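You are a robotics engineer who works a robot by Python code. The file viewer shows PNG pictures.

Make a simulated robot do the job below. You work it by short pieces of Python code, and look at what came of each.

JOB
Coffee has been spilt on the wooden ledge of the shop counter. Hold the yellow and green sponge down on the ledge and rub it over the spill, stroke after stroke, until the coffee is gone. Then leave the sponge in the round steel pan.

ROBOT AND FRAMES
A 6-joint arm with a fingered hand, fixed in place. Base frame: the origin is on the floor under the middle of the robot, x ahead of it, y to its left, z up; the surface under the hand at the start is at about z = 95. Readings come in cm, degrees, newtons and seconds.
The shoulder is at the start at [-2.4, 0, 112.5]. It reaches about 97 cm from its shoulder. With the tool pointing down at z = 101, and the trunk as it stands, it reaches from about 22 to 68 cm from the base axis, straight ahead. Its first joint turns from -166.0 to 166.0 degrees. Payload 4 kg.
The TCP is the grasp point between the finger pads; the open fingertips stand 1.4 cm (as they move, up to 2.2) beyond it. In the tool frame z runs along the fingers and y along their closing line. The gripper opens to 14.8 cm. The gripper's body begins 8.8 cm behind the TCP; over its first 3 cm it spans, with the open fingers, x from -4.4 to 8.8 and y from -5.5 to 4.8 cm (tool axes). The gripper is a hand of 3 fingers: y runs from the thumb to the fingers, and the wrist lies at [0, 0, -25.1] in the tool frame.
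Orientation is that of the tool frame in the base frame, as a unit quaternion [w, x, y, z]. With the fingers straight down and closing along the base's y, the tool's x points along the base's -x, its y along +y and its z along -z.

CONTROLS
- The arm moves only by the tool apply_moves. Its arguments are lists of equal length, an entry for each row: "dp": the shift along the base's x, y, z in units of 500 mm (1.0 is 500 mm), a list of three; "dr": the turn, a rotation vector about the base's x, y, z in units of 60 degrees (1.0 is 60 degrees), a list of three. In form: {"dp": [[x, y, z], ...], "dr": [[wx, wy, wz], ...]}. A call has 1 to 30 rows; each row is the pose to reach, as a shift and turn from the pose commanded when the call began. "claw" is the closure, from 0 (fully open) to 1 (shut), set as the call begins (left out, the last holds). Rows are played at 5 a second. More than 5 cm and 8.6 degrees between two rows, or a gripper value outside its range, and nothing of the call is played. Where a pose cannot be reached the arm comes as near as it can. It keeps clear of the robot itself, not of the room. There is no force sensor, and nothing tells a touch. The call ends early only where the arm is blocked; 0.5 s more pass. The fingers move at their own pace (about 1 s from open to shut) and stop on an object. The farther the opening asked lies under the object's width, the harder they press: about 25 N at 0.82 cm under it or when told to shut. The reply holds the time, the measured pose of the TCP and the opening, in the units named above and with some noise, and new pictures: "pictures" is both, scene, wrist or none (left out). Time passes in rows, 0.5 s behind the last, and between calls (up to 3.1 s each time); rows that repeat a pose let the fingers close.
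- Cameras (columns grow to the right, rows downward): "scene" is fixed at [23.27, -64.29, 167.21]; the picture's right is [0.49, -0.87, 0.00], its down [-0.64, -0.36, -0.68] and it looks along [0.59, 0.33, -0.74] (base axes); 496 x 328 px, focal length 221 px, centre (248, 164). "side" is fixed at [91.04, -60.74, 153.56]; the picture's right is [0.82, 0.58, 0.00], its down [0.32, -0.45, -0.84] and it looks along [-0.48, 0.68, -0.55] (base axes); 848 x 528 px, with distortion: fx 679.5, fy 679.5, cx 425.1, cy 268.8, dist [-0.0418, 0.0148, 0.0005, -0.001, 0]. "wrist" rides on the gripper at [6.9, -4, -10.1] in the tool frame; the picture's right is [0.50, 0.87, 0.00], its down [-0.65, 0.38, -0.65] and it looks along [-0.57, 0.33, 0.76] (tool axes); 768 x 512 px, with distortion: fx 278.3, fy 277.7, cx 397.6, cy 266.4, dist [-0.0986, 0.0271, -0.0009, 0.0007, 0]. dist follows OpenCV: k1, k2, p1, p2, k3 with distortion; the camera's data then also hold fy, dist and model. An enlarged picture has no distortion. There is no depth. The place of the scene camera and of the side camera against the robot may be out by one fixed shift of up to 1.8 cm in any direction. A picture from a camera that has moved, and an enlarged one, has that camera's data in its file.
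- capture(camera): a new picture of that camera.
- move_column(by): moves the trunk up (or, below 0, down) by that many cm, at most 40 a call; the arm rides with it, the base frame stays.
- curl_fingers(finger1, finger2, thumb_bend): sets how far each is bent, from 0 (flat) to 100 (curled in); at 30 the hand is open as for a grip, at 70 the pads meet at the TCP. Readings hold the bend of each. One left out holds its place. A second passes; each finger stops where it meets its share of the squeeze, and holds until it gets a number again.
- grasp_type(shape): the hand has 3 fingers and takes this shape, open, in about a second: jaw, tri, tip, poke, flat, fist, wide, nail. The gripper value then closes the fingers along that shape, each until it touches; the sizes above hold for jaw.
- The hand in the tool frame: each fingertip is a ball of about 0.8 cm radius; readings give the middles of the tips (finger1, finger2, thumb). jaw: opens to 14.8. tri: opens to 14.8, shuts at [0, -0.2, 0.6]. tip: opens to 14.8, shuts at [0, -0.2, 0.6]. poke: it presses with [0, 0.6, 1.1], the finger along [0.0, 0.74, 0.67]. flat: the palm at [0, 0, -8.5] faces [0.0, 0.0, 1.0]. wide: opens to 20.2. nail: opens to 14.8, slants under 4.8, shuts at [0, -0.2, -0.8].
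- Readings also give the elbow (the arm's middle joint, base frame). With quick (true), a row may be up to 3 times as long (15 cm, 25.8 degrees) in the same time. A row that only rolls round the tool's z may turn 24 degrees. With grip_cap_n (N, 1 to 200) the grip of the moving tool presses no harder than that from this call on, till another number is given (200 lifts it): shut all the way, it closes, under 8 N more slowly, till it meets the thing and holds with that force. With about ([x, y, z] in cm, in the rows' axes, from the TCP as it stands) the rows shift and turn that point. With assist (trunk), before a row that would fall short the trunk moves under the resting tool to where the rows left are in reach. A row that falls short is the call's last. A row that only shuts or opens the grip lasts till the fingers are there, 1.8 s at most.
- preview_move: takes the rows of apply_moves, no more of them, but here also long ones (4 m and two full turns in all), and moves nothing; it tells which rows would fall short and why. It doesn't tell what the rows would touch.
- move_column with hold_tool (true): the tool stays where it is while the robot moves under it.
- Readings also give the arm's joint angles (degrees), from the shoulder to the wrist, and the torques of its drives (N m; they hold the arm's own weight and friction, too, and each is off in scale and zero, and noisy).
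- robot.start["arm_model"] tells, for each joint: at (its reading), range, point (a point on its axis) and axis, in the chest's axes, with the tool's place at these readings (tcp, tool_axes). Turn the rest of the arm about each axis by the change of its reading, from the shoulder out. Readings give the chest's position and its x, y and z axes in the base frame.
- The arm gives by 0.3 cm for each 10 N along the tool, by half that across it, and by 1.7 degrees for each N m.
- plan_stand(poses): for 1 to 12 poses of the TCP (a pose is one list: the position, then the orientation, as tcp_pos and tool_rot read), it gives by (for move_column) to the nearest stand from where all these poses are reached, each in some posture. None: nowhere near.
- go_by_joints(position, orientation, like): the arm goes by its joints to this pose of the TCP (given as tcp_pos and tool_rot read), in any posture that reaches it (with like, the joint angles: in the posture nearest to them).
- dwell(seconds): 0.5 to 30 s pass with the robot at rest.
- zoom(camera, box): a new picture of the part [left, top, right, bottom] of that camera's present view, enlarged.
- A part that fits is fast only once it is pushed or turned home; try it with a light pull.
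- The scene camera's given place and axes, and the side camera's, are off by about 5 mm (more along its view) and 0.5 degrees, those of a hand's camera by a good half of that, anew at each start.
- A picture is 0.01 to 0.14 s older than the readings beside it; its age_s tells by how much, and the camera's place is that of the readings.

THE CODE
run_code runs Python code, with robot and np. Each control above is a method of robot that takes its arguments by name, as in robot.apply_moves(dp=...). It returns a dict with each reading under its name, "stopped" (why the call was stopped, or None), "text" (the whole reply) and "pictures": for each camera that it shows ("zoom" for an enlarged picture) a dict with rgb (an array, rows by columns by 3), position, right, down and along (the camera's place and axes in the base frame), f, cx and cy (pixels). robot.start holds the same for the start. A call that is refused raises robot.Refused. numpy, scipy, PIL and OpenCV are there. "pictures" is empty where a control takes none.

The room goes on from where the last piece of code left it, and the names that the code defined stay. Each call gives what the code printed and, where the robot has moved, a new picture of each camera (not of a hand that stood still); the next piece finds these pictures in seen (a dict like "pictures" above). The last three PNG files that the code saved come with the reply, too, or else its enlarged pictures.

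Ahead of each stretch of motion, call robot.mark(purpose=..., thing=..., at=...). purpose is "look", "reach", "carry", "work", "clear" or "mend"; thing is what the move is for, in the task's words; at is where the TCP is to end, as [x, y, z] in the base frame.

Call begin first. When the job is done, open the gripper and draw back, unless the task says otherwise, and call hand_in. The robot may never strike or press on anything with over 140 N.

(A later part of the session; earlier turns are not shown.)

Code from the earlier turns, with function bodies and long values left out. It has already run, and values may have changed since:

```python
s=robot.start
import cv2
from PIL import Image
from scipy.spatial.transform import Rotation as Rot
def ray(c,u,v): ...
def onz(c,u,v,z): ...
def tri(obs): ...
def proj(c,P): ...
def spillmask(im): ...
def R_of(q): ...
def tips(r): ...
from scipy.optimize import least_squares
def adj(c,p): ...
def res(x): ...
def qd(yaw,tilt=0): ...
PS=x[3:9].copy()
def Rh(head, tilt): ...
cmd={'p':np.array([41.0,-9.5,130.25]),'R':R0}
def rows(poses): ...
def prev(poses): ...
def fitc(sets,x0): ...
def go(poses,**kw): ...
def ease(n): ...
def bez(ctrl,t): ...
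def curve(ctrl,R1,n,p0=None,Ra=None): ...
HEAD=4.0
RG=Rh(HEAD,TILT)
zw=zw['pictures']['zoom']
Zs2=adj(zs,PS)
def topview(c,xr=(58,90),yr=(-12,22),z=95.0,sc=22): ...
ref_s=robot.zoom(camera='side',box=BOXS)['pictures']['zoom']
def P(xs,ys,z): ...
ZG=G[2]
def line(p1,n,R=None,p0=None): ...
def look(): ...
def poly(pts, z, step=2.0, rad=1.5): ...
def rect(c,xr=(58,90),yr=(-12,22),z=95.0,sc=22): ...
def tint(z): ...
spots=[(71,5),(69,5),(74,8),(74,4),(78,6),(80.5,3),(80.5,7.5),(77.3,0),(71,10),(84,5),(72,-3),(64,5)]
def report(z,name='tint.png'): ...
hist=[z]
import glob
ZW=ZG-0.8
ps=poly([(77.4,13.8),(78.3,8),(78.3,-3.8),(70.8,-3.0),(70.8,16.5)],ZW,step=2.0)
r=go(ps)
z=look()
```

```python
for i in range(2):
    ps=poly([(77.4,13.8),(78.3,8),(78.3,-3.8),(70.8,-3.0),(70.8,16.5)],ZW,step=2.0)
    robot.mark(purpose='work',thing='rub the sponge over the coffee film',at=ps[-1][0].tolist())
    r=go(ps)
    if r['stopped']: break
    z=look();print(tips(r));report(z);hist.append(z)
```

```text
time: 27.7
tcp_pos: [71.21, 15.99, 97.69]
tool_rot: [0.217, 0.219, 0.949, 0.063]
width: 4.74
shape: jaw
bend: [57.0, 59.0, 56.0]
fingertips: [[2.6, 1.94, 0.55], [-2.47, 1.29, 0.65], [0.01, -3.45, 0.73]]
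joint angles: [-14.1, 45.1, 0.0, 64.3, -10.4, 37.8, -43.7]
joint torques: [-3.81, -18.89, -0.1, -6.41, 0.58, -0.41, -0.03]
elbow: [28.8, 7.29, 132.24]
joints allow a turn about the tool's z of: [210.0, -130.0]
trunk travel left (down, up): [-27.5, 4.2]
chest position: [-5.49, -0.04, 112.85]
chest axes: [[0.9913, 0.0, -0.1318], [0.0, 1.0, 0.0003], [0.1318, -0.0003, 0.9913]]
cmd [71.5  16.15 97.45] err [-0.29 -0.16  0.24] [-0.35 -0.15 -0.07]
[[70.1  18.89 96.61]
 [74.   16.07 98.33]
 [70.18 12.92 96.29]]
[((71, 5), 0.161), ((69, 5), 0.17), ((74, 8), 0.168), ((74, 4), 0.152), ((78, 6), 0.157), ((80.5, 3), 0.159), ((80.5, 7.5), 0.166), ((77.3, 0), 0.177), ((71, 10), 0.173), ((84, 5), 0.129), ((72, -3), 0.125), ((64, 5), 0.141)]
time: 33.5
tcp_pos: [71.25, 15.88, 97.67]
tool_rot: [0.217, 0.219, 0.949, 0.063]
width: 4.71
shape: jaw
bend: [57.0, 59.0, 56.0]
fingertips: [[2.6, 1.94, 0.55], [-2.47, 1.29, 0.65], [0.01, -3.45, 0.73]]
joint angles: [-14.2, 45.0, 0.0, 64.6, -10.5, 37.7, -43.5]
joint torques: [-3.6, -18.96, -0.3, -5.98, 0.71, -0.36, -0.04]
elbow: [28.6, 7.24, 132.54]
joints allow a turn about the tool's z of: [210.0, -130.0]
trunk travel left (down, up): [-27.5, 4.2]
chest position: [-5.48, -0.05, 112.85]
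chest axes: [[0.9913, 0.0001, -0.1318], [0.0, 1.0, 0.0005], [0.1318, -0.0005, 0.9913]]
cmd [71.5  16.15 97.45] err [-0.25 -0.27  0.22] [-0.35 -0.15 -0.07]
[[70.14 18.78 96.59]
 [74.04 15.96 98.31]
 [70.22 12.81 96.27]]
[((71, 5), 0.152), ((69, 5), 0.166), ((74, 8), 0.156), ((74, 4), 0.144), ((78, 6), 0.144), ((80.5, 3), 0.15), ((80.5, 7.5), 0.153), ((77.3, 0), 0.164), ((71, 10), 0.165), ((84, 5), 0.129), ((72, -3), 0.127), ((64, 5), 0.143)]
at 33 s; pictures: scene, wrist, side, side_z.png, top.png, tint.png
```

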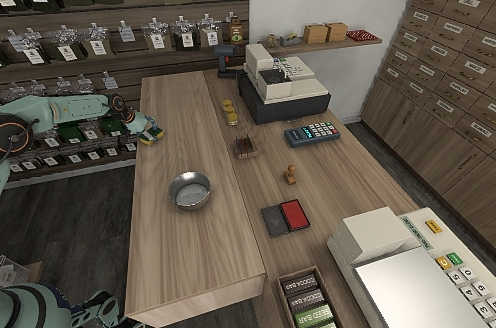

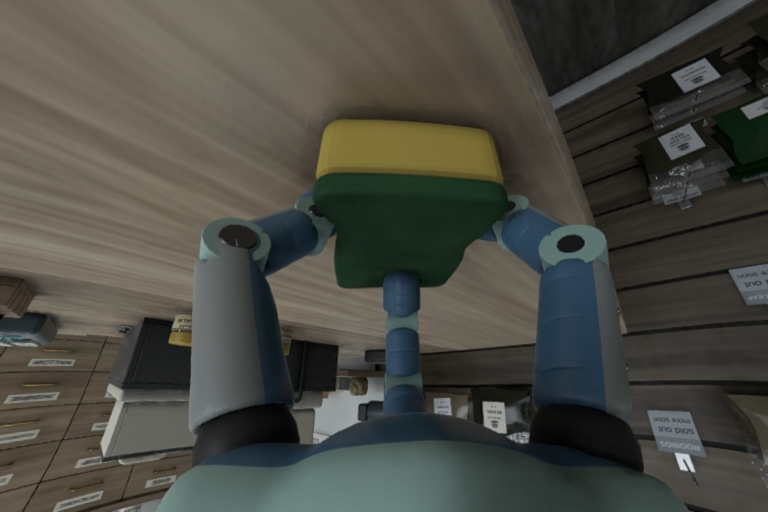

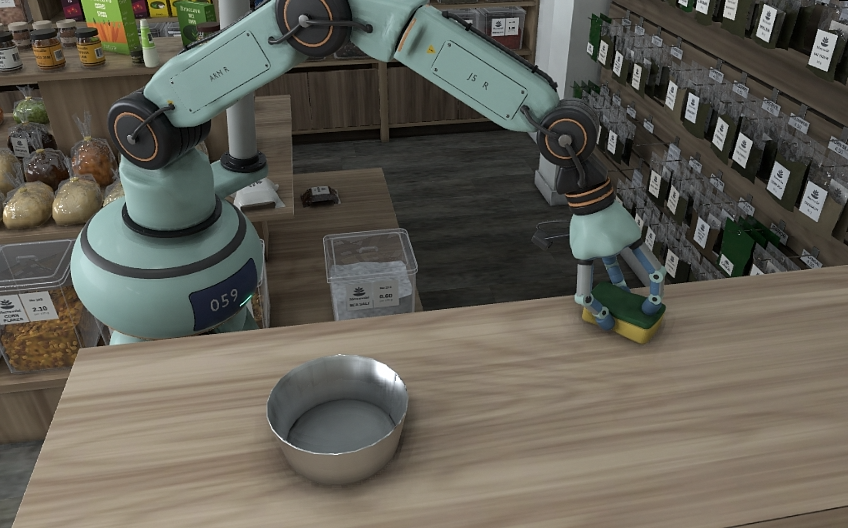

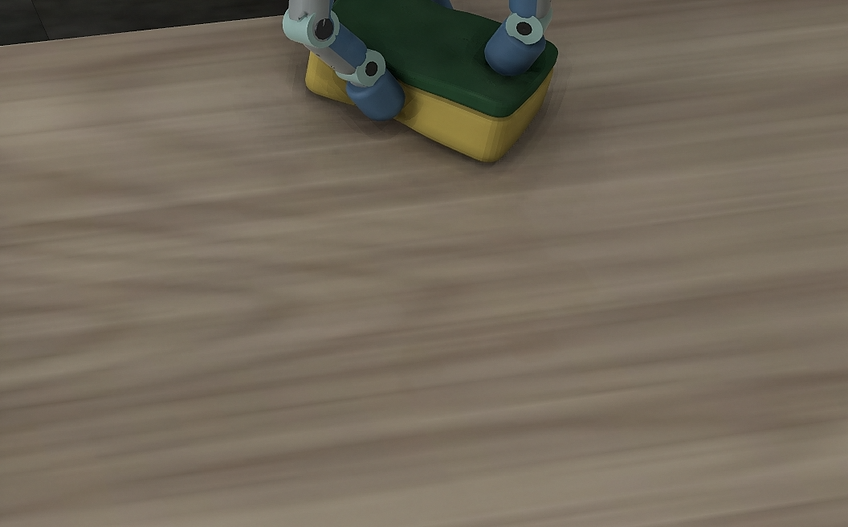

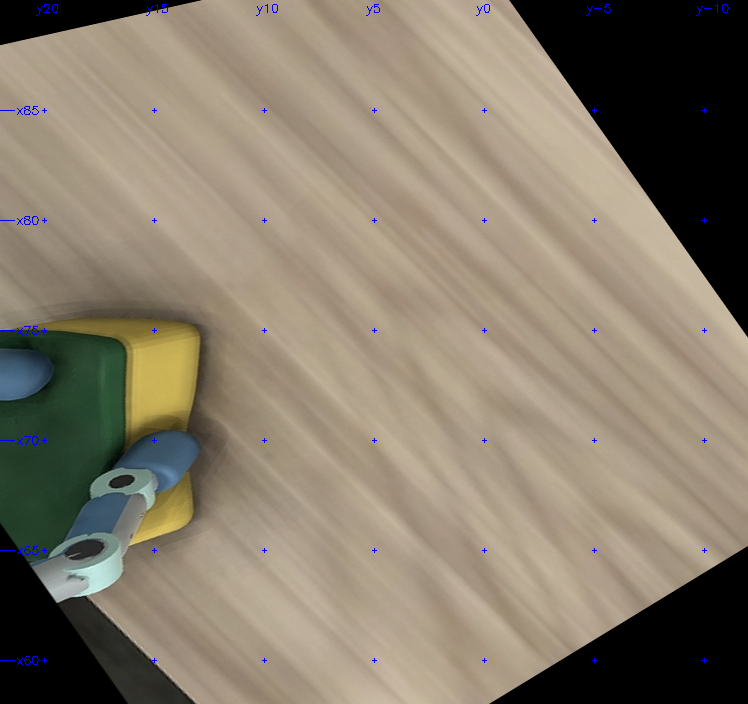

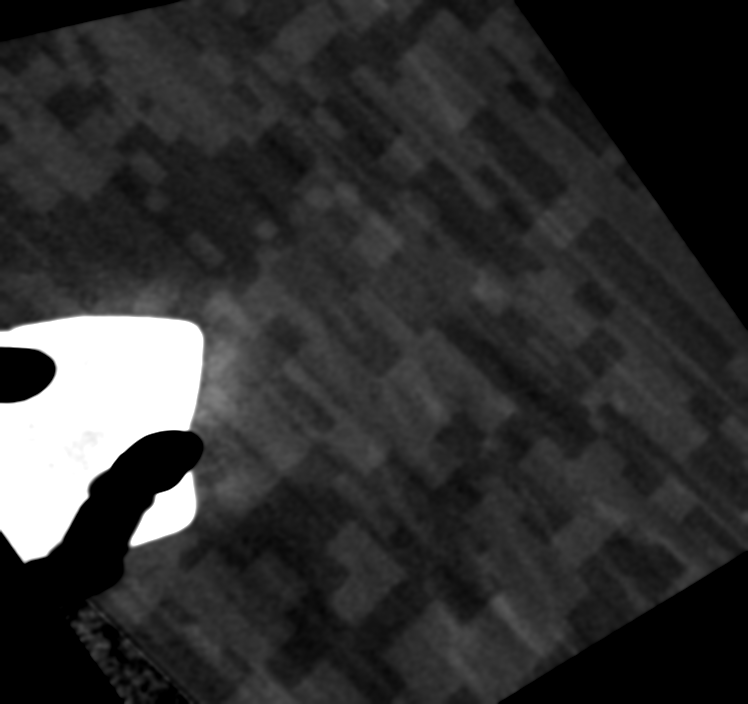

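```python
t0=tint(ref_s)
def at(t,p,h=5): return float(t[int((90-p[0])*22)-h:int((90-p[0])*22)+h,int((22-p[1])*22)-h:int((22-p[1])*22)+h].mean())
chk=[(77.3,0),(77.0,-0.8),(80.8,2.8),(73.3,1.6),(80.3,8.4),(84,5),(74,-2)]
for p in chk: print(p,round(at(t0,p),3),[round(at(tint(h),p)-at(t0,p),3) for h in hist])
d=tint(hist[-1])-t0
Image.fromarray(np.clip((d+0.02)/0.06*255,0,255).astype(np.uint8)).save('d.png')
```

```text
(77.3, 0) 0.138 [0.066, 0.054, 0.04, 0.027]
(77.0, -0.8) 0.14 [0.059, 0.044, 0.029, 0.017]
(80.8, 2.8) 0.126 [0.056, 0.043, 0.026, 0.015]
(73.3, 1.6) 0.144 [0.053, 0.037, 0.026, 0.011]
(80.3, 8.4) 0.131 [0.057, 0.042, 0.023, 0.017]
(84, 5) 0.128 [0.003, 0.0, 0.001, 0.002]
(74, -2) 0.141 [0.002, 0.002, -0.0, 0.001]
at 33 s; pictures: d.png
```

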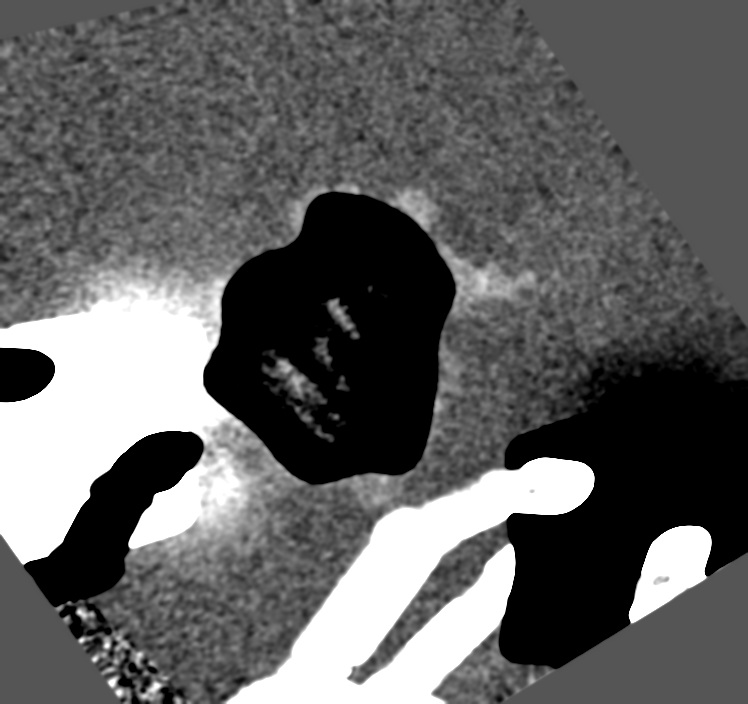

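```python
ps=poly([(77.4,13.8),(78.3,8),(78.3,-3.8),(70.8,-3.0),(70.8,16.5)],ZW,step=2.0)
robot.mark(purpose='work',thing='rub the sponge over the last of the coffee film',at=ps[-1][0].tolist())
r=go(ps)
z=look();print(tips(r));hist.append(z)
for p in chk: print(p,[round(at(tint(h),p)-at(t0,p),3) for h in hist])
d=tint(hist[-1])-t0
Image.fromarray(np.clip((d+0.02)/0.06*255,0,255).astype(np.uint8)).save('d.png')
```

```text
time: 39.3
tcp_pos: [71.21, 15.89, 97.7]
tool_rot: [0.217, 0.219, 0.949, 0.063]
width: 4.71
shape: jaw
bend: [57.0, 59.0, 56.0]
fingertips: [[2.6, 1.94, 0.55], [-2.47, 1.29, 0.65], [0.01, -3.45, 0.73]]
joint angles: [-14.0, 44.9, 0.0, 64.7, -10.4, 37.6, -43.7]
joint torques: [-4.29, -19.25, -0.07, -5.97, 0.52, -0.31, 0.02]
elbow: [28.73, 7.06, 132.44]
joints allow a turn about the tool's z of: [210.0, -130.0]
trunk travel left (down, up): [-27.5, 4.2]
chest position: [-5.48, -0.04, 112.85]
chest axes: [[0.9913, 0.0001, -0.1319], [0.0, 1.0, 0.0003], [0.1319, -0.0003, 0.9913]]
cmd [71.5  16.15 97.45] err [-0.29 -0.26  0.25] [-0.35 -0.15 -0.07]
[[70.1  18.79 96.62]
 [74.   15.97 98.34]
 [70.18 12.82 96.3 ]]
(77.3, 0) [0.066, 0.054, 0.04, 0.027, 0.024]
(77.0, -0.8) [0.059, 0.044, 0.029, 0.017, 0.018]
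(80.8, 2.8) [0.056, 0.043, 0.026, 0.015, 0.017]
(73.3, 1.6) [0.053, 0.037, 0.026, 0.011, 0.013]
(80.3, 8.4) [0.057, 0.042, 0.023, 0.017, 0.015]
(84, 5) [0.003, 0.0, 0.001, 0.002, -0.0]
(74, -2) [0.002, 0.002, -0.0, 0.001, 0.001]
at 39 s; pictures: scene, wrist, side, side_z.png, top.png, d.png
```

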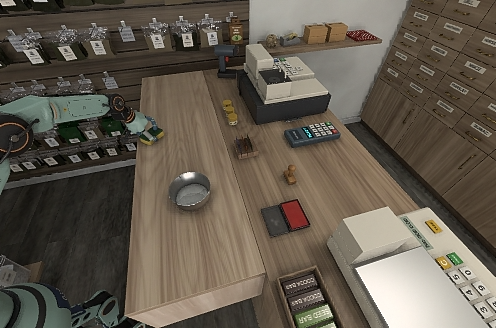

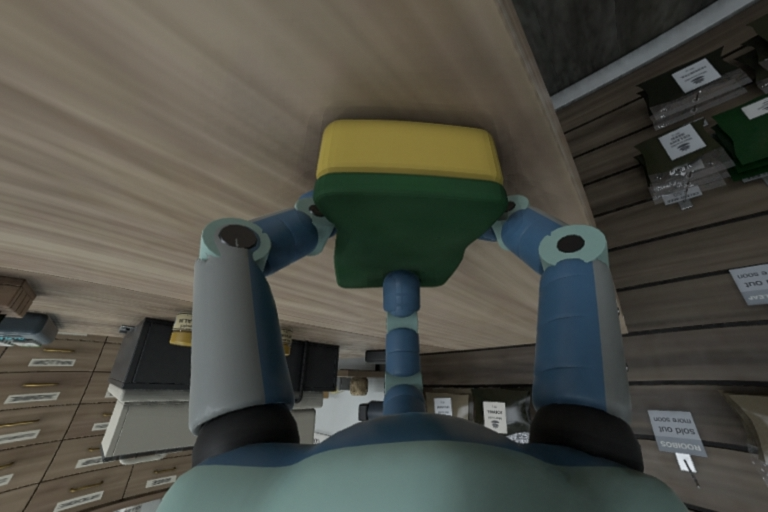

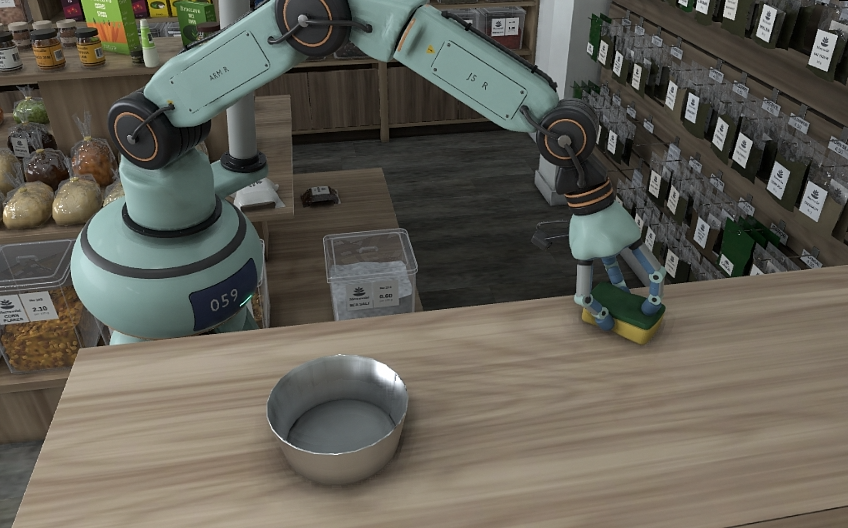

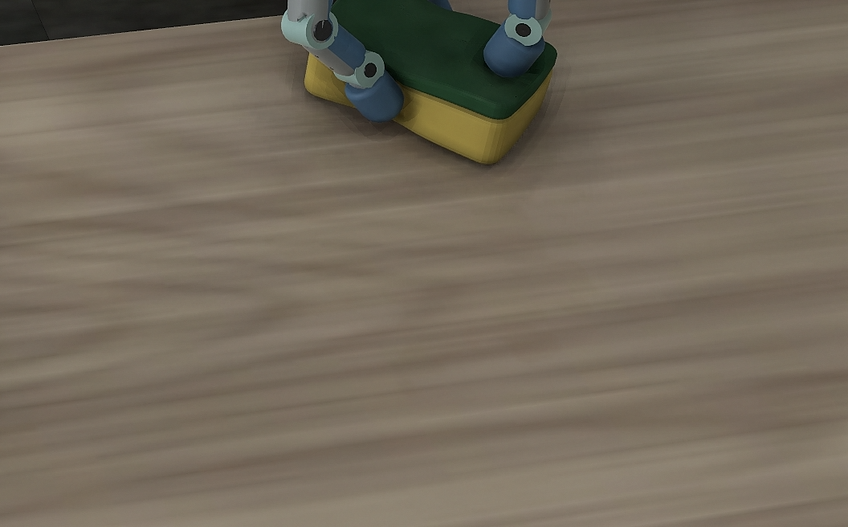

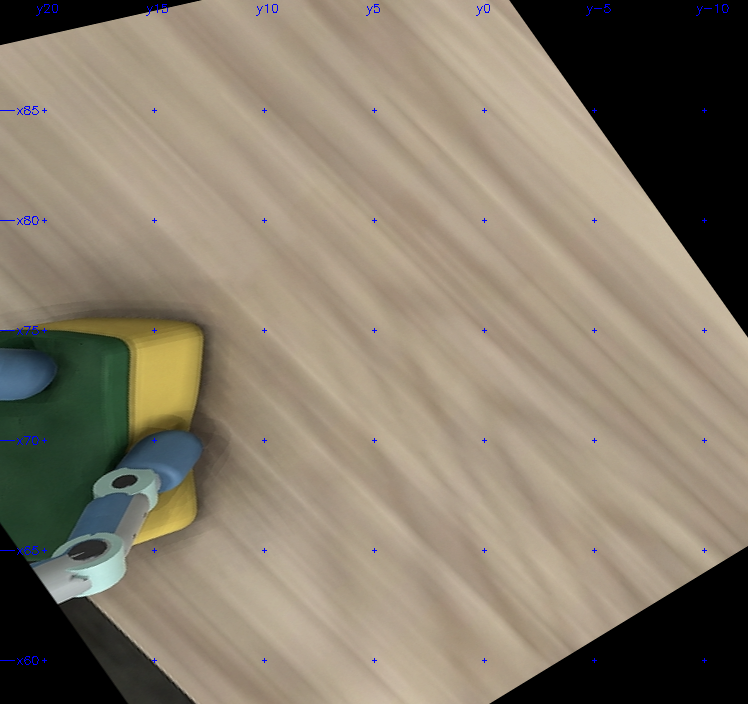

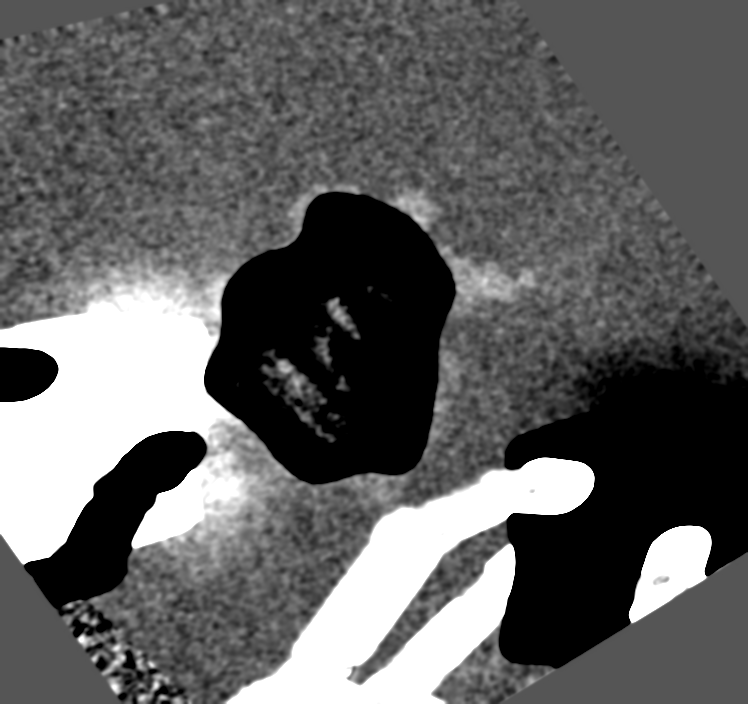

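```python
rc=r
zk=robot.zoom(camera='side',box=[540,230,720,350])['pictures']['zoom']
wk=robot.capture(camera='wrist')['pictures']['wrist']
wz=robot.zoom(camera='wrist',box=[160,100,400,300])['pictures']['zoom']
Image.fromarray(zk['rgb']).save('k1.png');Image.fromarray(wz['rgb']).save('k2.png')
wide=robot.zoom(camera='scene',box=[120,95,230,175])['pictures']['zoom']
Image.fromarray(wide['rgb']).resize((992,656),Image.BICUBIC).save('k3.png')
```

```text
at 39 s; pictures: k1.png, k2.png, k3.png
```

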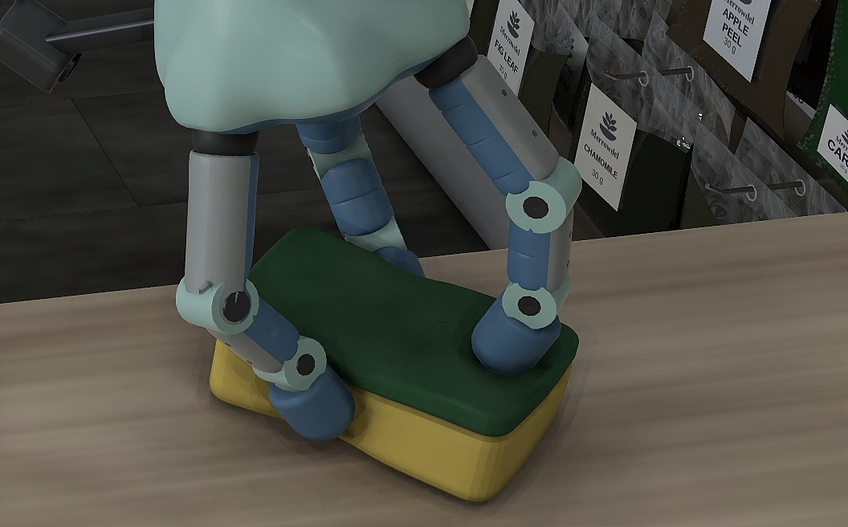

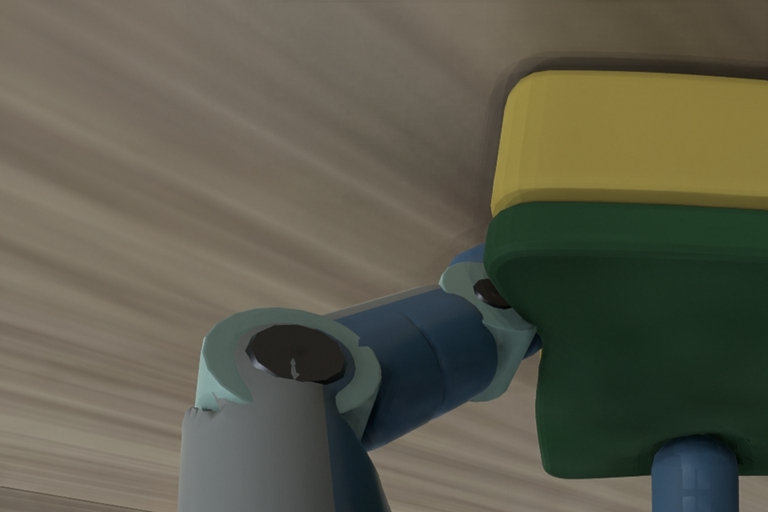

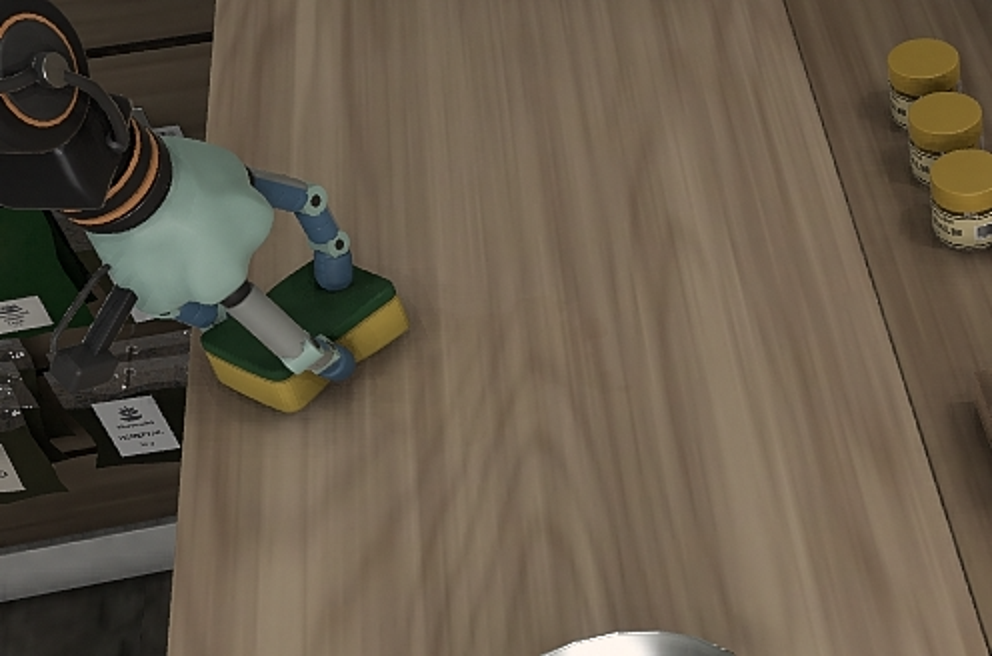

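```python
def totool(r,p): return R_of(r['tool_rot']).inv().apply(np.array(p)-np.array(r['tcp_pos']))
def onplane_tool(r,c,u,v,xw):
    o,d=ray(c,u,v);o=totool(r,o);d=R_of(r['tool_rot']).inv().apply(d)
    return o+d*(xw-o[0])/d[0]
K=adj(zk,PS)
for w in (0.9,1.05,1.2):
    print(w,'PIP',onplane_tool(rc,K,237,305,-w),onplane_tool(rc,wz,297,353,w),'DIP',onplane_tool(rc,K,306,363,-w+0.1),onplane_tool(rc,wz,494,293,w-0.1))
print('base',onplane_tool(rc,K,224,145,0),'tip',onplane_tool(rc,K,322,410,0))
rp={'tcp_pos':[64.75,-7.93,105.35],'tool_rot':[0.215,0.219,0.949,0.065]}
o=np.array([53.14,-8.71,111.08])
Wp=dict(s['pictures']['wrist']);Wp.update({k:zw[k] for k in('position','right','down','along')})
for w in (1.05,):
    print('open PIP',onplane_tool(rp,Zs2,160,153,-w),onplane_tool(rp,Wp,189,235,w),'DIP',onplane_tool(rp,Zs2,207,228,-w+.1),onplane_tool(rp,Wp,259,188,w-.1))
# sponge in hand
print('sponge near bottom',onz(wz,515,70,95.05),onz(wk,497,130,95.05),'side view corners',onz(K,482,507,95),onz(K,205,392,95), onz(K,585,335,97.7),onz(K,500,440,97.5))
print(rc['tcp_pos'])
```

```text
0.9 PIP [-0.9  -5.82 -4.47] [ 0.9  -5.82 -3.67] DIP [-0.8  -4.18 -1.54] [ 0.8  -4.11 -0.61]
1.05 PIP [-1.05 -5.91 -4.55] [ 1.05 -5.77 -3.83] DIP [-0.95 -4.27 -1.63] [ 0.95 -4.11 -0.84]
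1.2 PIP [-1.2  -6.01 -4.63] [ 1.2  -5.73 -3.99] DIP [-1.1  -4.37 -1.72] [ 1.1  -4.11 -1.07]
base [ 0.   -3.91 -8.72] tip [ 0.   -3.68  0.59]
open PIP [-1.05 -6.8  -5.03] [ 1.05 -6.63 -4.74] DIP [-0.95 -6.3  -1.74] [ 0.95 -6.11 -1.36]
sponge near bottom [66.23 13.08 95.05] [66.19 18.93 95.05] side view corners [75.28 12.72 95.  ] [66.13 13.14 95.  ] [75.7  19.14 97.7 ] [75.32 12.84 97.5 ]
[71.21, 15.89, 97.7]
at 39 s; pictures: none, as the robot has not moved
```

```python
PANC=np.array([53.53,-22.15])
def wall_dist(Pt):
    rr_=np.hypot(Pt[:,0]-PANC[0],Pt[:,1]-PANC[1]);q=np.stack([rr_,Pt[:,2]],1)
    a=np.array([6.1,95.2]);b=np.array([7.35,100.85]);t=np.clip(((q-a)@(b-a))/((b-a)@(b-a)),0,1)
    dd=np.linalg.norm(q-(a+t[:,None]*(b-a)),axis=1)
    out=(q[:,1]<100.85)&(rr_>6.1+(q[:,1]-95.2)*1.25/5.65)
    return np.where(out,-dd,dd)
def finger_pts(rt,ang):
    f=lambda a,b,c: np.interp(rt,[3.45,4.8,6.15],[a,b,c])
    J=np.array([[3.9,-8.7],[f(5.8,6.35,6.7),f(-4.3,-4.6,-4.9)],[f(4.2,5.2,6.2),f(-1.3,-1.4,-1.55)],[rt+0.1,0.35]])
    pts=[];rad=[]
    for i in range(3):
        for t in np.linspace(0,1,6): pts.append(np.r_[J[i]*(1-t)+J[i+1]*t,0]);rad.append(1.08)
    for j,rj in((1,0.95),(2,0.8)):
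        for w in(-0.9,0,0.9): pts.append(np.r_[J[j],w]);rad.append(rj if w else 1.0)
    pts=np.array(pts);e=np.array([np.cos(np.radians(ang)),np.sin(np.radians(ang)),0]);n=np.array([-e[1],e[0],0])
    return pts[:,0:1]*e+pts[:,1:2]*np.array([0,0,1])+pts[:,2:3]*n,np.array(rad)
# sponge points in tool frame (unpressed)
sp=[]
for sx in(-1,1):
  for sy in(-1,1):
    for a in np.linspace(0,np.pi/2,5):
      for zz in(-3.1,-0.1): sp.append([-0.42+sx*(3.95+0.8*np.cos(a)),0.1+sy*(2.45+0.8*np.sin(a)),zz])
sp=RG.inv().apply(np.array(sp))
def clear(tilt,dx,dy=0,dz=0,ropen=4.9,head=HEAD):
    R=Rh(head,tilt);S=R.apply(sp);p=np.array([PANC[0],PANC[1],95.2-S[:,2].min()+dz])+Rot.from_euler('z',head,degrees=True).apply([dx,dy,0])
    cs_=wall_dist(S+p).min();cf=[]
    for rt in(3.45,ropen):
        m=[]
        for ang in(30,150,270):
            F,rad=finger_pts(rt,ang);m.append((wall_dist(R.apply(F)+p)-rad).min())
        cf.append(min(m))
    cam=wall_dist(R.apply([[6.9,-4,-10.6]])+p)[0]-2.5
    return p,cs_,cf,cam,np.ptp(S[::2,2])
for tilt in(26,22,18,15,12,8,4):
    for dz in (0,0.5):
        best=max(np.arange(-1,3,0.1),key=lambda dx:min(clear(tilt,dx,dz=dz)[1]+0.15,*clear(tilt,dx,dz=dz)[2]))
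        p,a,b,c,h=clear(tilt,best,dz=dz);print(tilt,dz,round(best,1),p,'sponge',round(a,2),'fingers',np.round(b,2),'cam',round(c,1),'high end',round(h,1))
```

```text
26 0 1.5 [ 55.03 -22.05  98.3 ] sponge -0.37 fingers [ 0.4  -0.19] cam 2.1 high end 0.0
26 0.5 1.4 [ 54.93 -22.05  98.8 ] sponge -0.17 fingers [ 0.47 -0.1 ] cam 2.5 high end 0.0
22 0 1.3 [ 54.83 -22.06  98.61] sponge 0.01 fingers [0.55 0.02] cam 2.8 high end 0.7
22 0.5 1.1 [ 54.63 -22.07  99.11] sponge 0.29 fingers [0.63 0.28] cam 3.4 high end 0.7
18 0 0.9 [ 54.43 -22.09  98.9 ] sponge 0.59 fingers [0.71 0.31] cam 3.7 high end 1.4
18 0.5 0.8 [ 54.33 -22.09  99.4 ] sponge 0.77 fingers [1.01 0.51] cam 4.2 high end 1.4
15 0 0.7 [ 54.23 -22.1   99.1 ] sponge 0.79 fingers [1.   0.44] cam 4.4 high end 1.9
15 0.5 0.6 [ 54.13 -22.11  99.6 ] sponge 0.82 fingers [1.29 0.64] cam 4.9 high end 1.9
12 0 0.4 [ 53.93 -22.12  99.3 ] sponge 0.56 fingers [1.19 0.58] cam 5.0 high end 2.4
12 0.5 0.4 [ 53.93 -22.12  99.8 ] sponge 0.67 fingers [1.46 0.78] cam 5.5 high end 2.4
8 0 0.3 [ 53.83 -22.13  99.54] sponge 0.52 fingers [1.47 0.71] cam 5.8 high end 3.0
8 0.5 0.3 [ 53.83 -22.13 100.04] sponge 0.63 fingers [1.75 0.82] cam 6.2 high end 3.0
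4 0 0.3 [ 53.83 -22.13  99.76] sponge 0.58 fingers [1.77 0.67] cam 6.5 high end 3.7
4 0.5 0.3 [ 53.83 -22.13 100.26] sponge 0.69 fingers [2.02 0.78] cam 7.0 high end 3.7
at 39 s; pictures: none, as the robot has not moved
```

```python
for tilt in(17,14,11,8):
    best=max(np.arange(-1,3,0.1),key=lambda dx:min(clear(tilt,dx,ropen=5.3)[1]+0.15,*clear(tilt,dx,ropen=5.3)[2]))
    p,a,b,c,h=clear(tilt,best,ropen=5.3);print(tilt,round(best,1),p,'sponge',round(a,2),'fingers',np.round(b,2),'cam',round(c,1),'high end',round(h,1))
TP=14;RP=Rh(HEAD,TP)
PL=clear(TP,0.5)[0]
HOV=PL+[0,0,7.5]
ps=curve([cmd['p']+[0,0,9],[58,-12,112],HOV],RP,15)
for p,R in ps:
    S=R.apply(sp)+p;print(p,round(S[:,2].min(),1),round(wall_dist(S).min(),1))
print(prev(ps)['text'])
robot.mark(purpose='carry',thing='yellow and green sponge, to the round steel pan',at=PL.tolist())
r=go(ps)
z=look();hist.append(z)
for p in chk: print(p,[round(at(tint(h),p)-at(t0,p),3) for h in hist])
wz=robot.zoom(camera='wrist',box=[190,0,610,280])['pictures']['zoom']
Image.fromarray(wz['rgb']).save('wz.png')
```

```text
17 0.7 [ 54.23 -22.1   98.97] sponge 0.78 fingers [0.73 0.13] cam 4.0 high end 1.5
14 0.4 [ 53.93 -22.12  99.17] sponge 0.55 fingers [0.99 0.27] cam 4.6 high end 2.0
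11 0.3 [ 53.83 -22.13  99.36] sponge 0.49 fingers [1.24 0.39] cam 5.2 high end 2.5
8 0.1 [ 53.63 -22.14  99.54] sponge 0.35 fingers [1.39 0.47] cam 5.8 high end 3.0
[71.46 16.07 98.3 ] 95.2 -39.9
[71.26 15.66 99.5 ] 96.3 -39.3
[ 70.79  14.67 100.95] 97.7 -38.1
[ 69.96  12.93 102.54] 99.2 -36.0
[ 68.74  10.35 104.14] 100.8 -33.1
[ 67.15   6.98 105.63] 102.2 20.2
[ 65.26   2.97 106.91] 103.4 16.1
[ 63.22  -1.41 107.88] 104.3 11.8
[ 61.16  -5.88 108.5 ] 104.8 8.0
[ 59.22 -10.13 108.75] 105.0 5.7
[ 57.52 -13.91 108.65] 104.8 4.4
[ 56.15 -17.04 108.27] 104.4 3.7
[ 55.13 -19.43 107.72] 103.8 3.0
[ 54.43 -21.1  107.14] 103.2 2.8
[ 54.03 -22.12 106.67] 102.7 3.1
every row is in reach
fingertips at the last pose, as now bent (base frame): [[52.6, -19.3, 105.7], [56.8, -22.0, 106.7], [52.6, -25.3, 105.5]]
time: 42.8
tcp_pos: [53.92, -22.01, 106.36]
tool_rot: [0.117, 0.222, 0.967, 0.036]
width: 4.69
shape: jaw
bend: [56.0, 59.0, 56.0]
fingertips: [[2.81, 2.0, 0.63], [-2.39, 1.46, 0.61], [0.01, -3.45, 0.73]]
joint angles: [25.5, 23.9, 0.0, 85.5, 12.9, 52.0, -96.0]
joint torques: [-0.53, -17.64, -0.31, -8.27, 0.13, -0.36, -0.01]
elbow: [18.7, -7.71, 143.02]
joints allow a turn about the tool's z of: [260.0, -70.0]
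trunk travel left (down, up): [-27.5, 4.2]
chest position: [-5.44, -0.01, 112.85]
chest axes: [[0.9912, 0.0, -0.1323], [0.0, 1.0, 0.0001], [0.1323, -0.0001, 0.9912]]
cmd [ 54.03 -22.12 106.67] err [-0.11  0.11 -0.31] [ 0.01 -0.07  0.14]
(77.3, 0) [0.066, 0.054, 0.04, 0.027, 0.024, 0.024]
(77.0, -0.8) [0.059, 0.044, 0.029, 0.017, 0.018, 0.012]
(80.8, 2.8) [0.056, 0.043, 0.026, 0.015, 0.017, 0.015]
(73.3, 1.6) [0.053, 0.037, 0.026, 0.011, 0.013, 0.008]
(80.3, 8.4) [0.057, 0.042, 0.023, 0.017, 0.015, 0.012]
(84, 5) [0.003, 0.0, 0.001, 0.002, -0.0, 0.001]
(74, -2) [0.002, 0.002, -0.0, 0.001, 0.001, -0.003]
at 43 s; pictures: scene, wrist, side, side_z.png, top.png, wz.png
```

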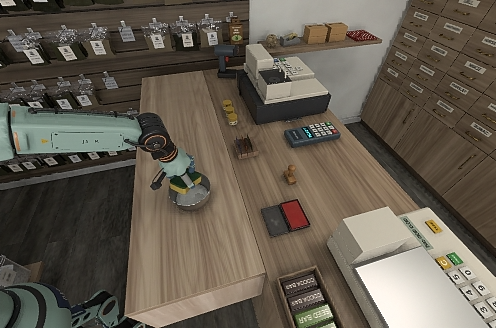

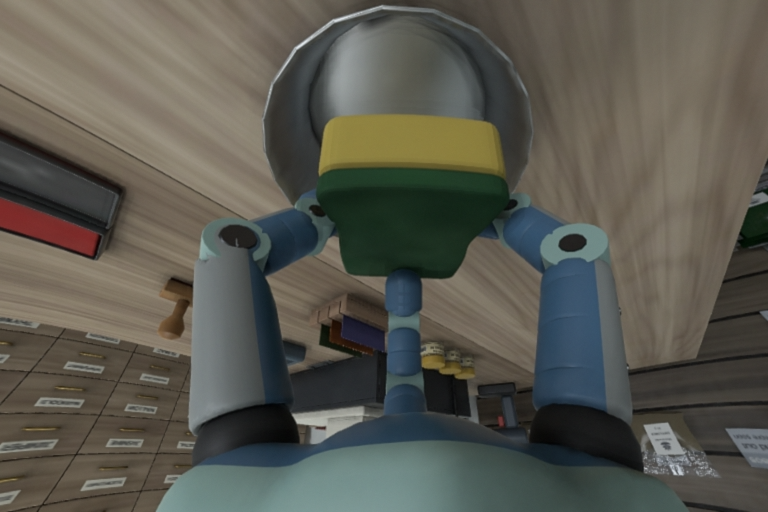

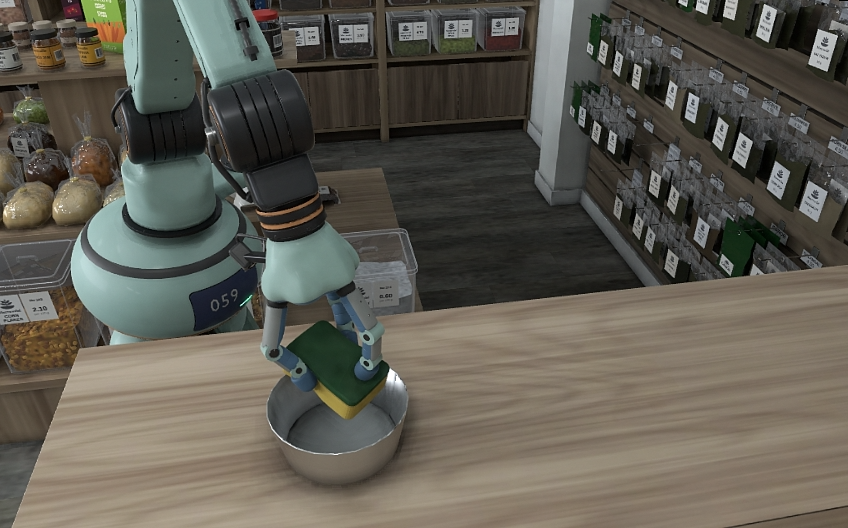

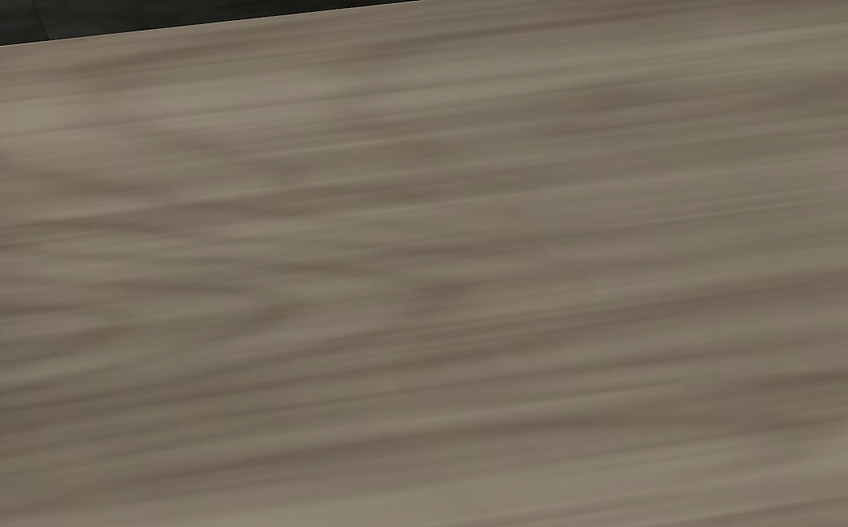

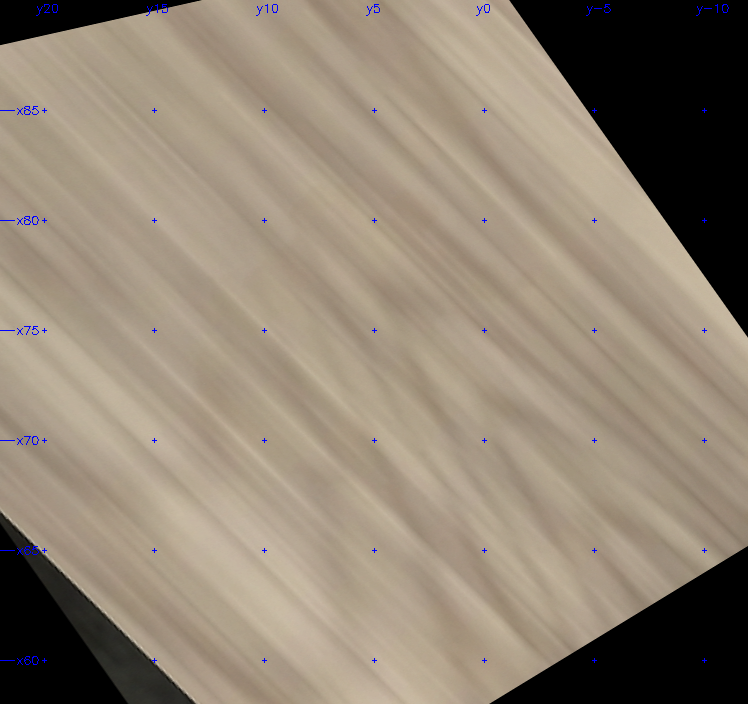

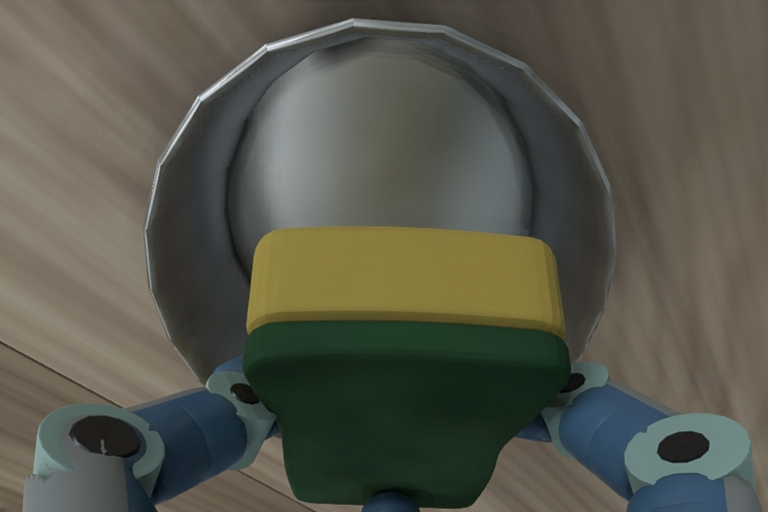

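```python
rimw=[(352,20),(444,27),(525,66),(582,125),(612,190),(617,255),(603,312),(266,46),(198,97),(158,166),(145,232),(150,290),(170,340)]
for zz in(100.6,100.85,101.1):
    Pp=np.array([onz(wz,u,v,zz)[:2] for u,v in rimw])
    so=least_squares(lambda p:np.hypot(*(Pp-p[:2]).T)-p[2],[53,-22,7]);print(zz,so.x)
print(wz['position'],r['tcp_pos'])
zs4=robot.zoom(camera='side',box=[225,310,445,490])['pictures']['zoom']
im=zs4['rgb'].copy();A=adj(zs4,PS)
S=R_of(r['tool_rot']).apply(sp)+r['tcp_pos']
for u,v in proj(A,S): cv2.circle(im,(int(u),int(v)),2,(255,0,0),-1)
Image.fromarray(im).save('o1.png')
im=wz['rgb'].copy()
for u,v in proj(wz,S): cv2.circle(im,(int(u),int(v)),2,(255,0,0),-1)
Image.fromarray(im).save('o2.png')
```

```text
100.6 [ 53.51 -22.11   7.51]
100.85 [ 53.33 -22.12   7.38]
101.1 [ 53.16 -22.13   7.24]
[ 43.67 -22.83 114.37] [53.92, -22.01, 106.36]
at 43 s; pictures: o1.png, o2.png
```

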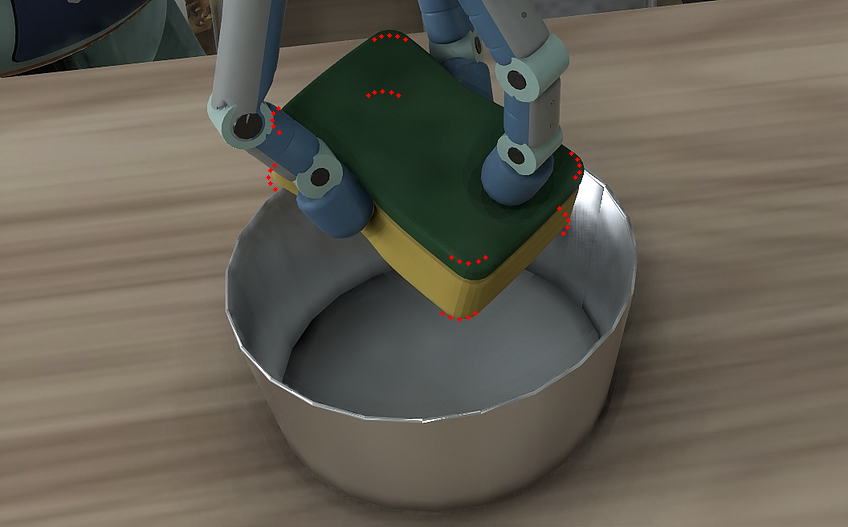

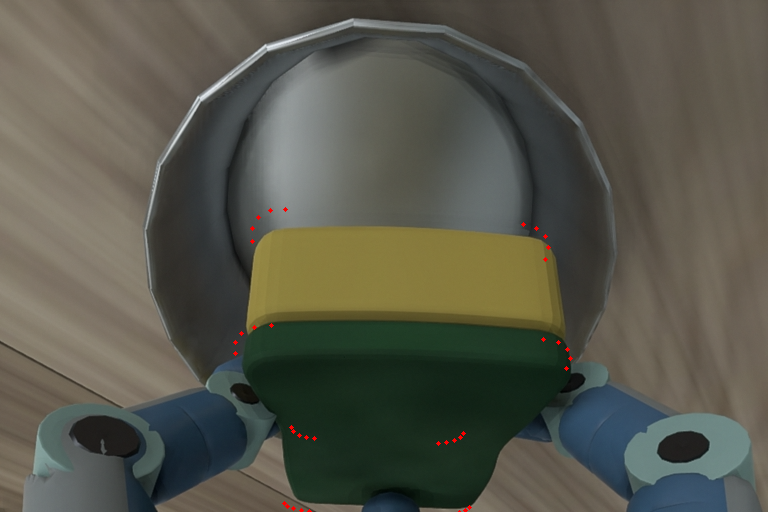

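```python
tgt=np.array([53.95,-22.13,99.1])
PLc=cmd['p']+(tgt-np.array([53.95,-22.05,106.38]))
robot.mark(purpose='carry',thing='yellow and green sponge, into the round steel pan',at=tgt.tolist())
r=go(line(PLc,7,R=RP))
zs4=robot.zoom(camera='side',box=[225,320,445,495])['pictures']['zoom']
zc4=robot.zoom(camera='scene',box=[145,155,230,215])['pictures']['zoom']
```

```text
time: 44.6
tcp_pos: [53.76, -22.17, 99.31]
tool_rot: [0.117, 0.222, 0.967, 0.036]
width: 4.69
shape: jaw
bend: [56.0, 59.0, 56.0]
fingertips: [[2.81, 2.0, 0.63], [-2.39, 1.46, 0.61], [0.01, -3.45, 0.73]]
joint angles: [25.1, 28.4, 0.0, 90.6, 14.9, 42.6, -98.7]
joint torques: [0.48, -17.66, -0.18, -7.29, 0.22, -0.41, -0.05]
elbow: [20.49, -9.16, 140.74]
joints allow a turn about the tool's z of: [270.0, -70.0]
trunk travel left (down, up): [-27.5, 4.2]
chest position: [-5.45, -0.0, 112.85]
chest axes: [[0.9912, 0.0, -0.1321], [0.0, 1.0, 0.0], [0.1321, 0.0, 0.9912]]
cmd [ 54.03 -22.2   99.39] err [-0.27  0.03 -0.08] [ 0.01 -0.07  0.14]
at 45 s; pictures: scene, wrist, side, 116_zoom.png, 117_zoom.png
```

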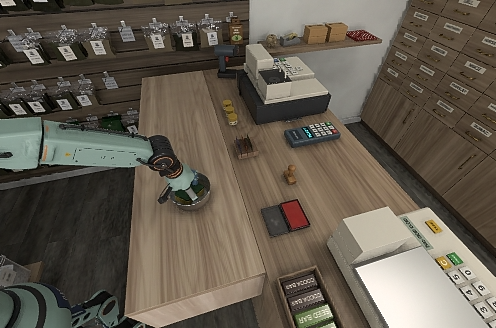

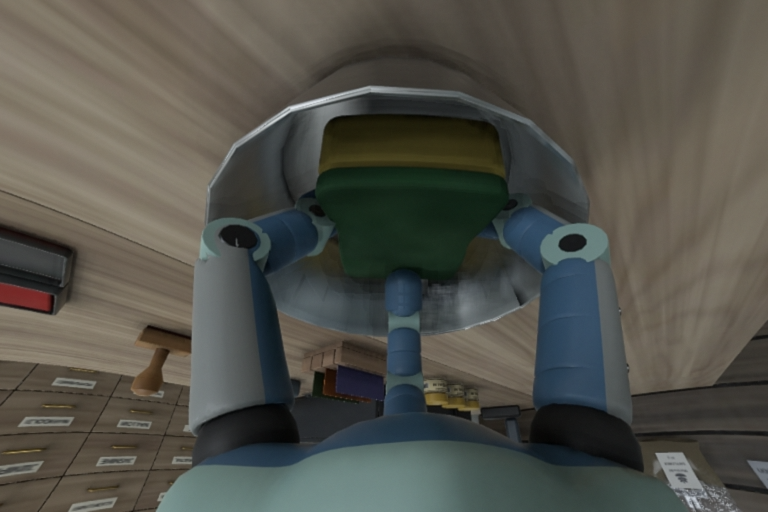

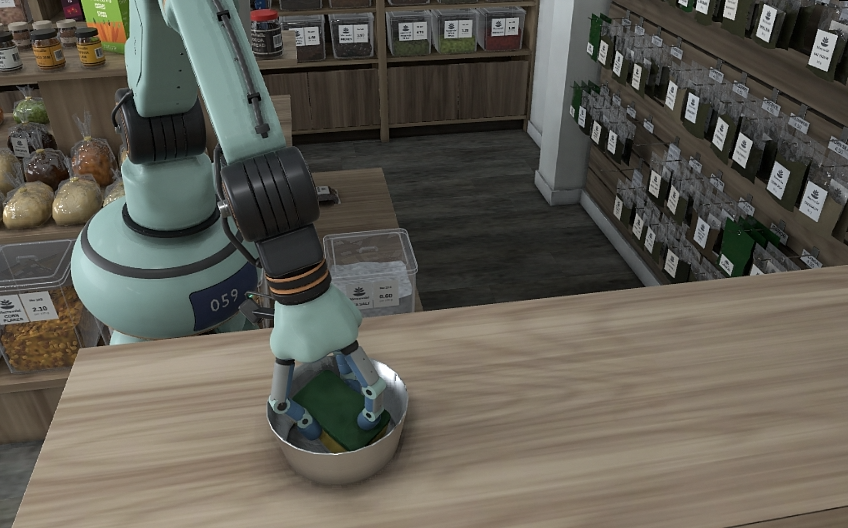

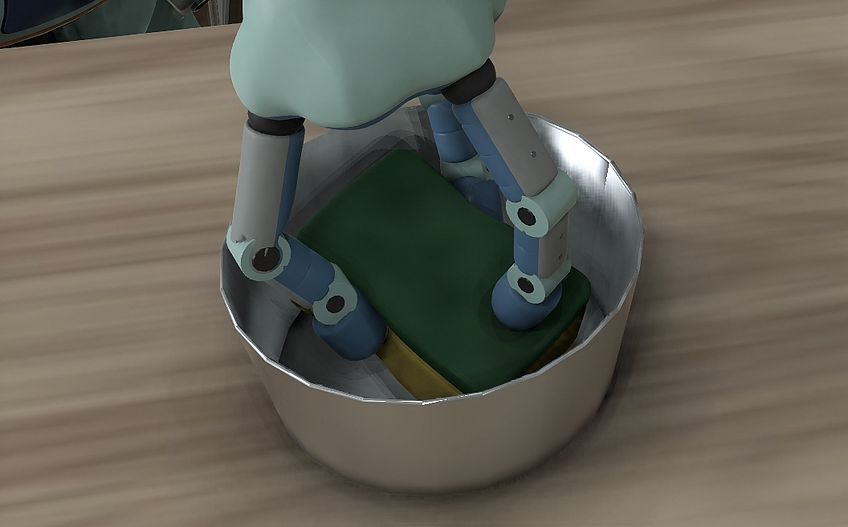

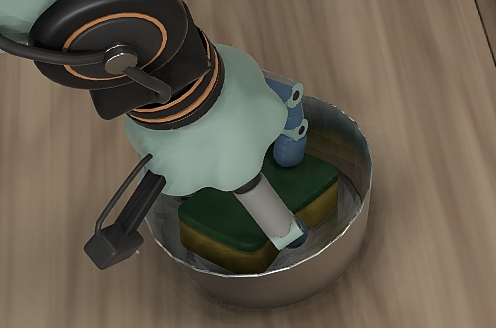

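```python
UP=cmd['p']+np.array([-5,0.5,20])
robot.mark(purpose='clear',thing='let go of the sponge in the round steel pan',at=UP.tolist())
r=go([(cmd['p']+[0.1,0,-0.15],RP)]*2,claw=0.40)
zs4=robot.zoom(camera='side',box=[225,320,445,495])['pictures']['zoom']
```

```text
time: 45.5
tcp_pos: [53.96, -22.21, 99.26]
tool_rot: [0.117, 0.222, 0.967, 0.036]
width: 8.57
shape: jaw
bend: [47.0, 48.0, 46.0]
fingertips: [[4.37, 2.46, 0.67], [-4.23, 2.53, 0.59], [-0.06, -5.2, 0.63]]
joint angles: [25.0, 28.7, 0.0, 90.3, 14.8, 42.5, -98.5]
joint torques: [-0.08, -18.52, -0.16, -7.0, 0.14, -0.22, -0.01]
elbow: [20.85, -9.22, 140.69]
joints allow a turn about the tool's z of: [270.0, -70.0]
trunk travel left (down, up): [-27.5, 4.2]
chest position: [-5.45, -0.0, 112.85]
chest axes: [[0.9912, 0.0, -0.1322], [0.0, 1.0, 0.0], [0.1322, 0.0, 0.9912]]
cmd [ 54.13 -22.2   99.24] err [-0.17 -0.01  0.02] [ 0.01 -0.07  0.14]
at 45 s; pictures: scene, wrist, side, 120_zoom.png
```

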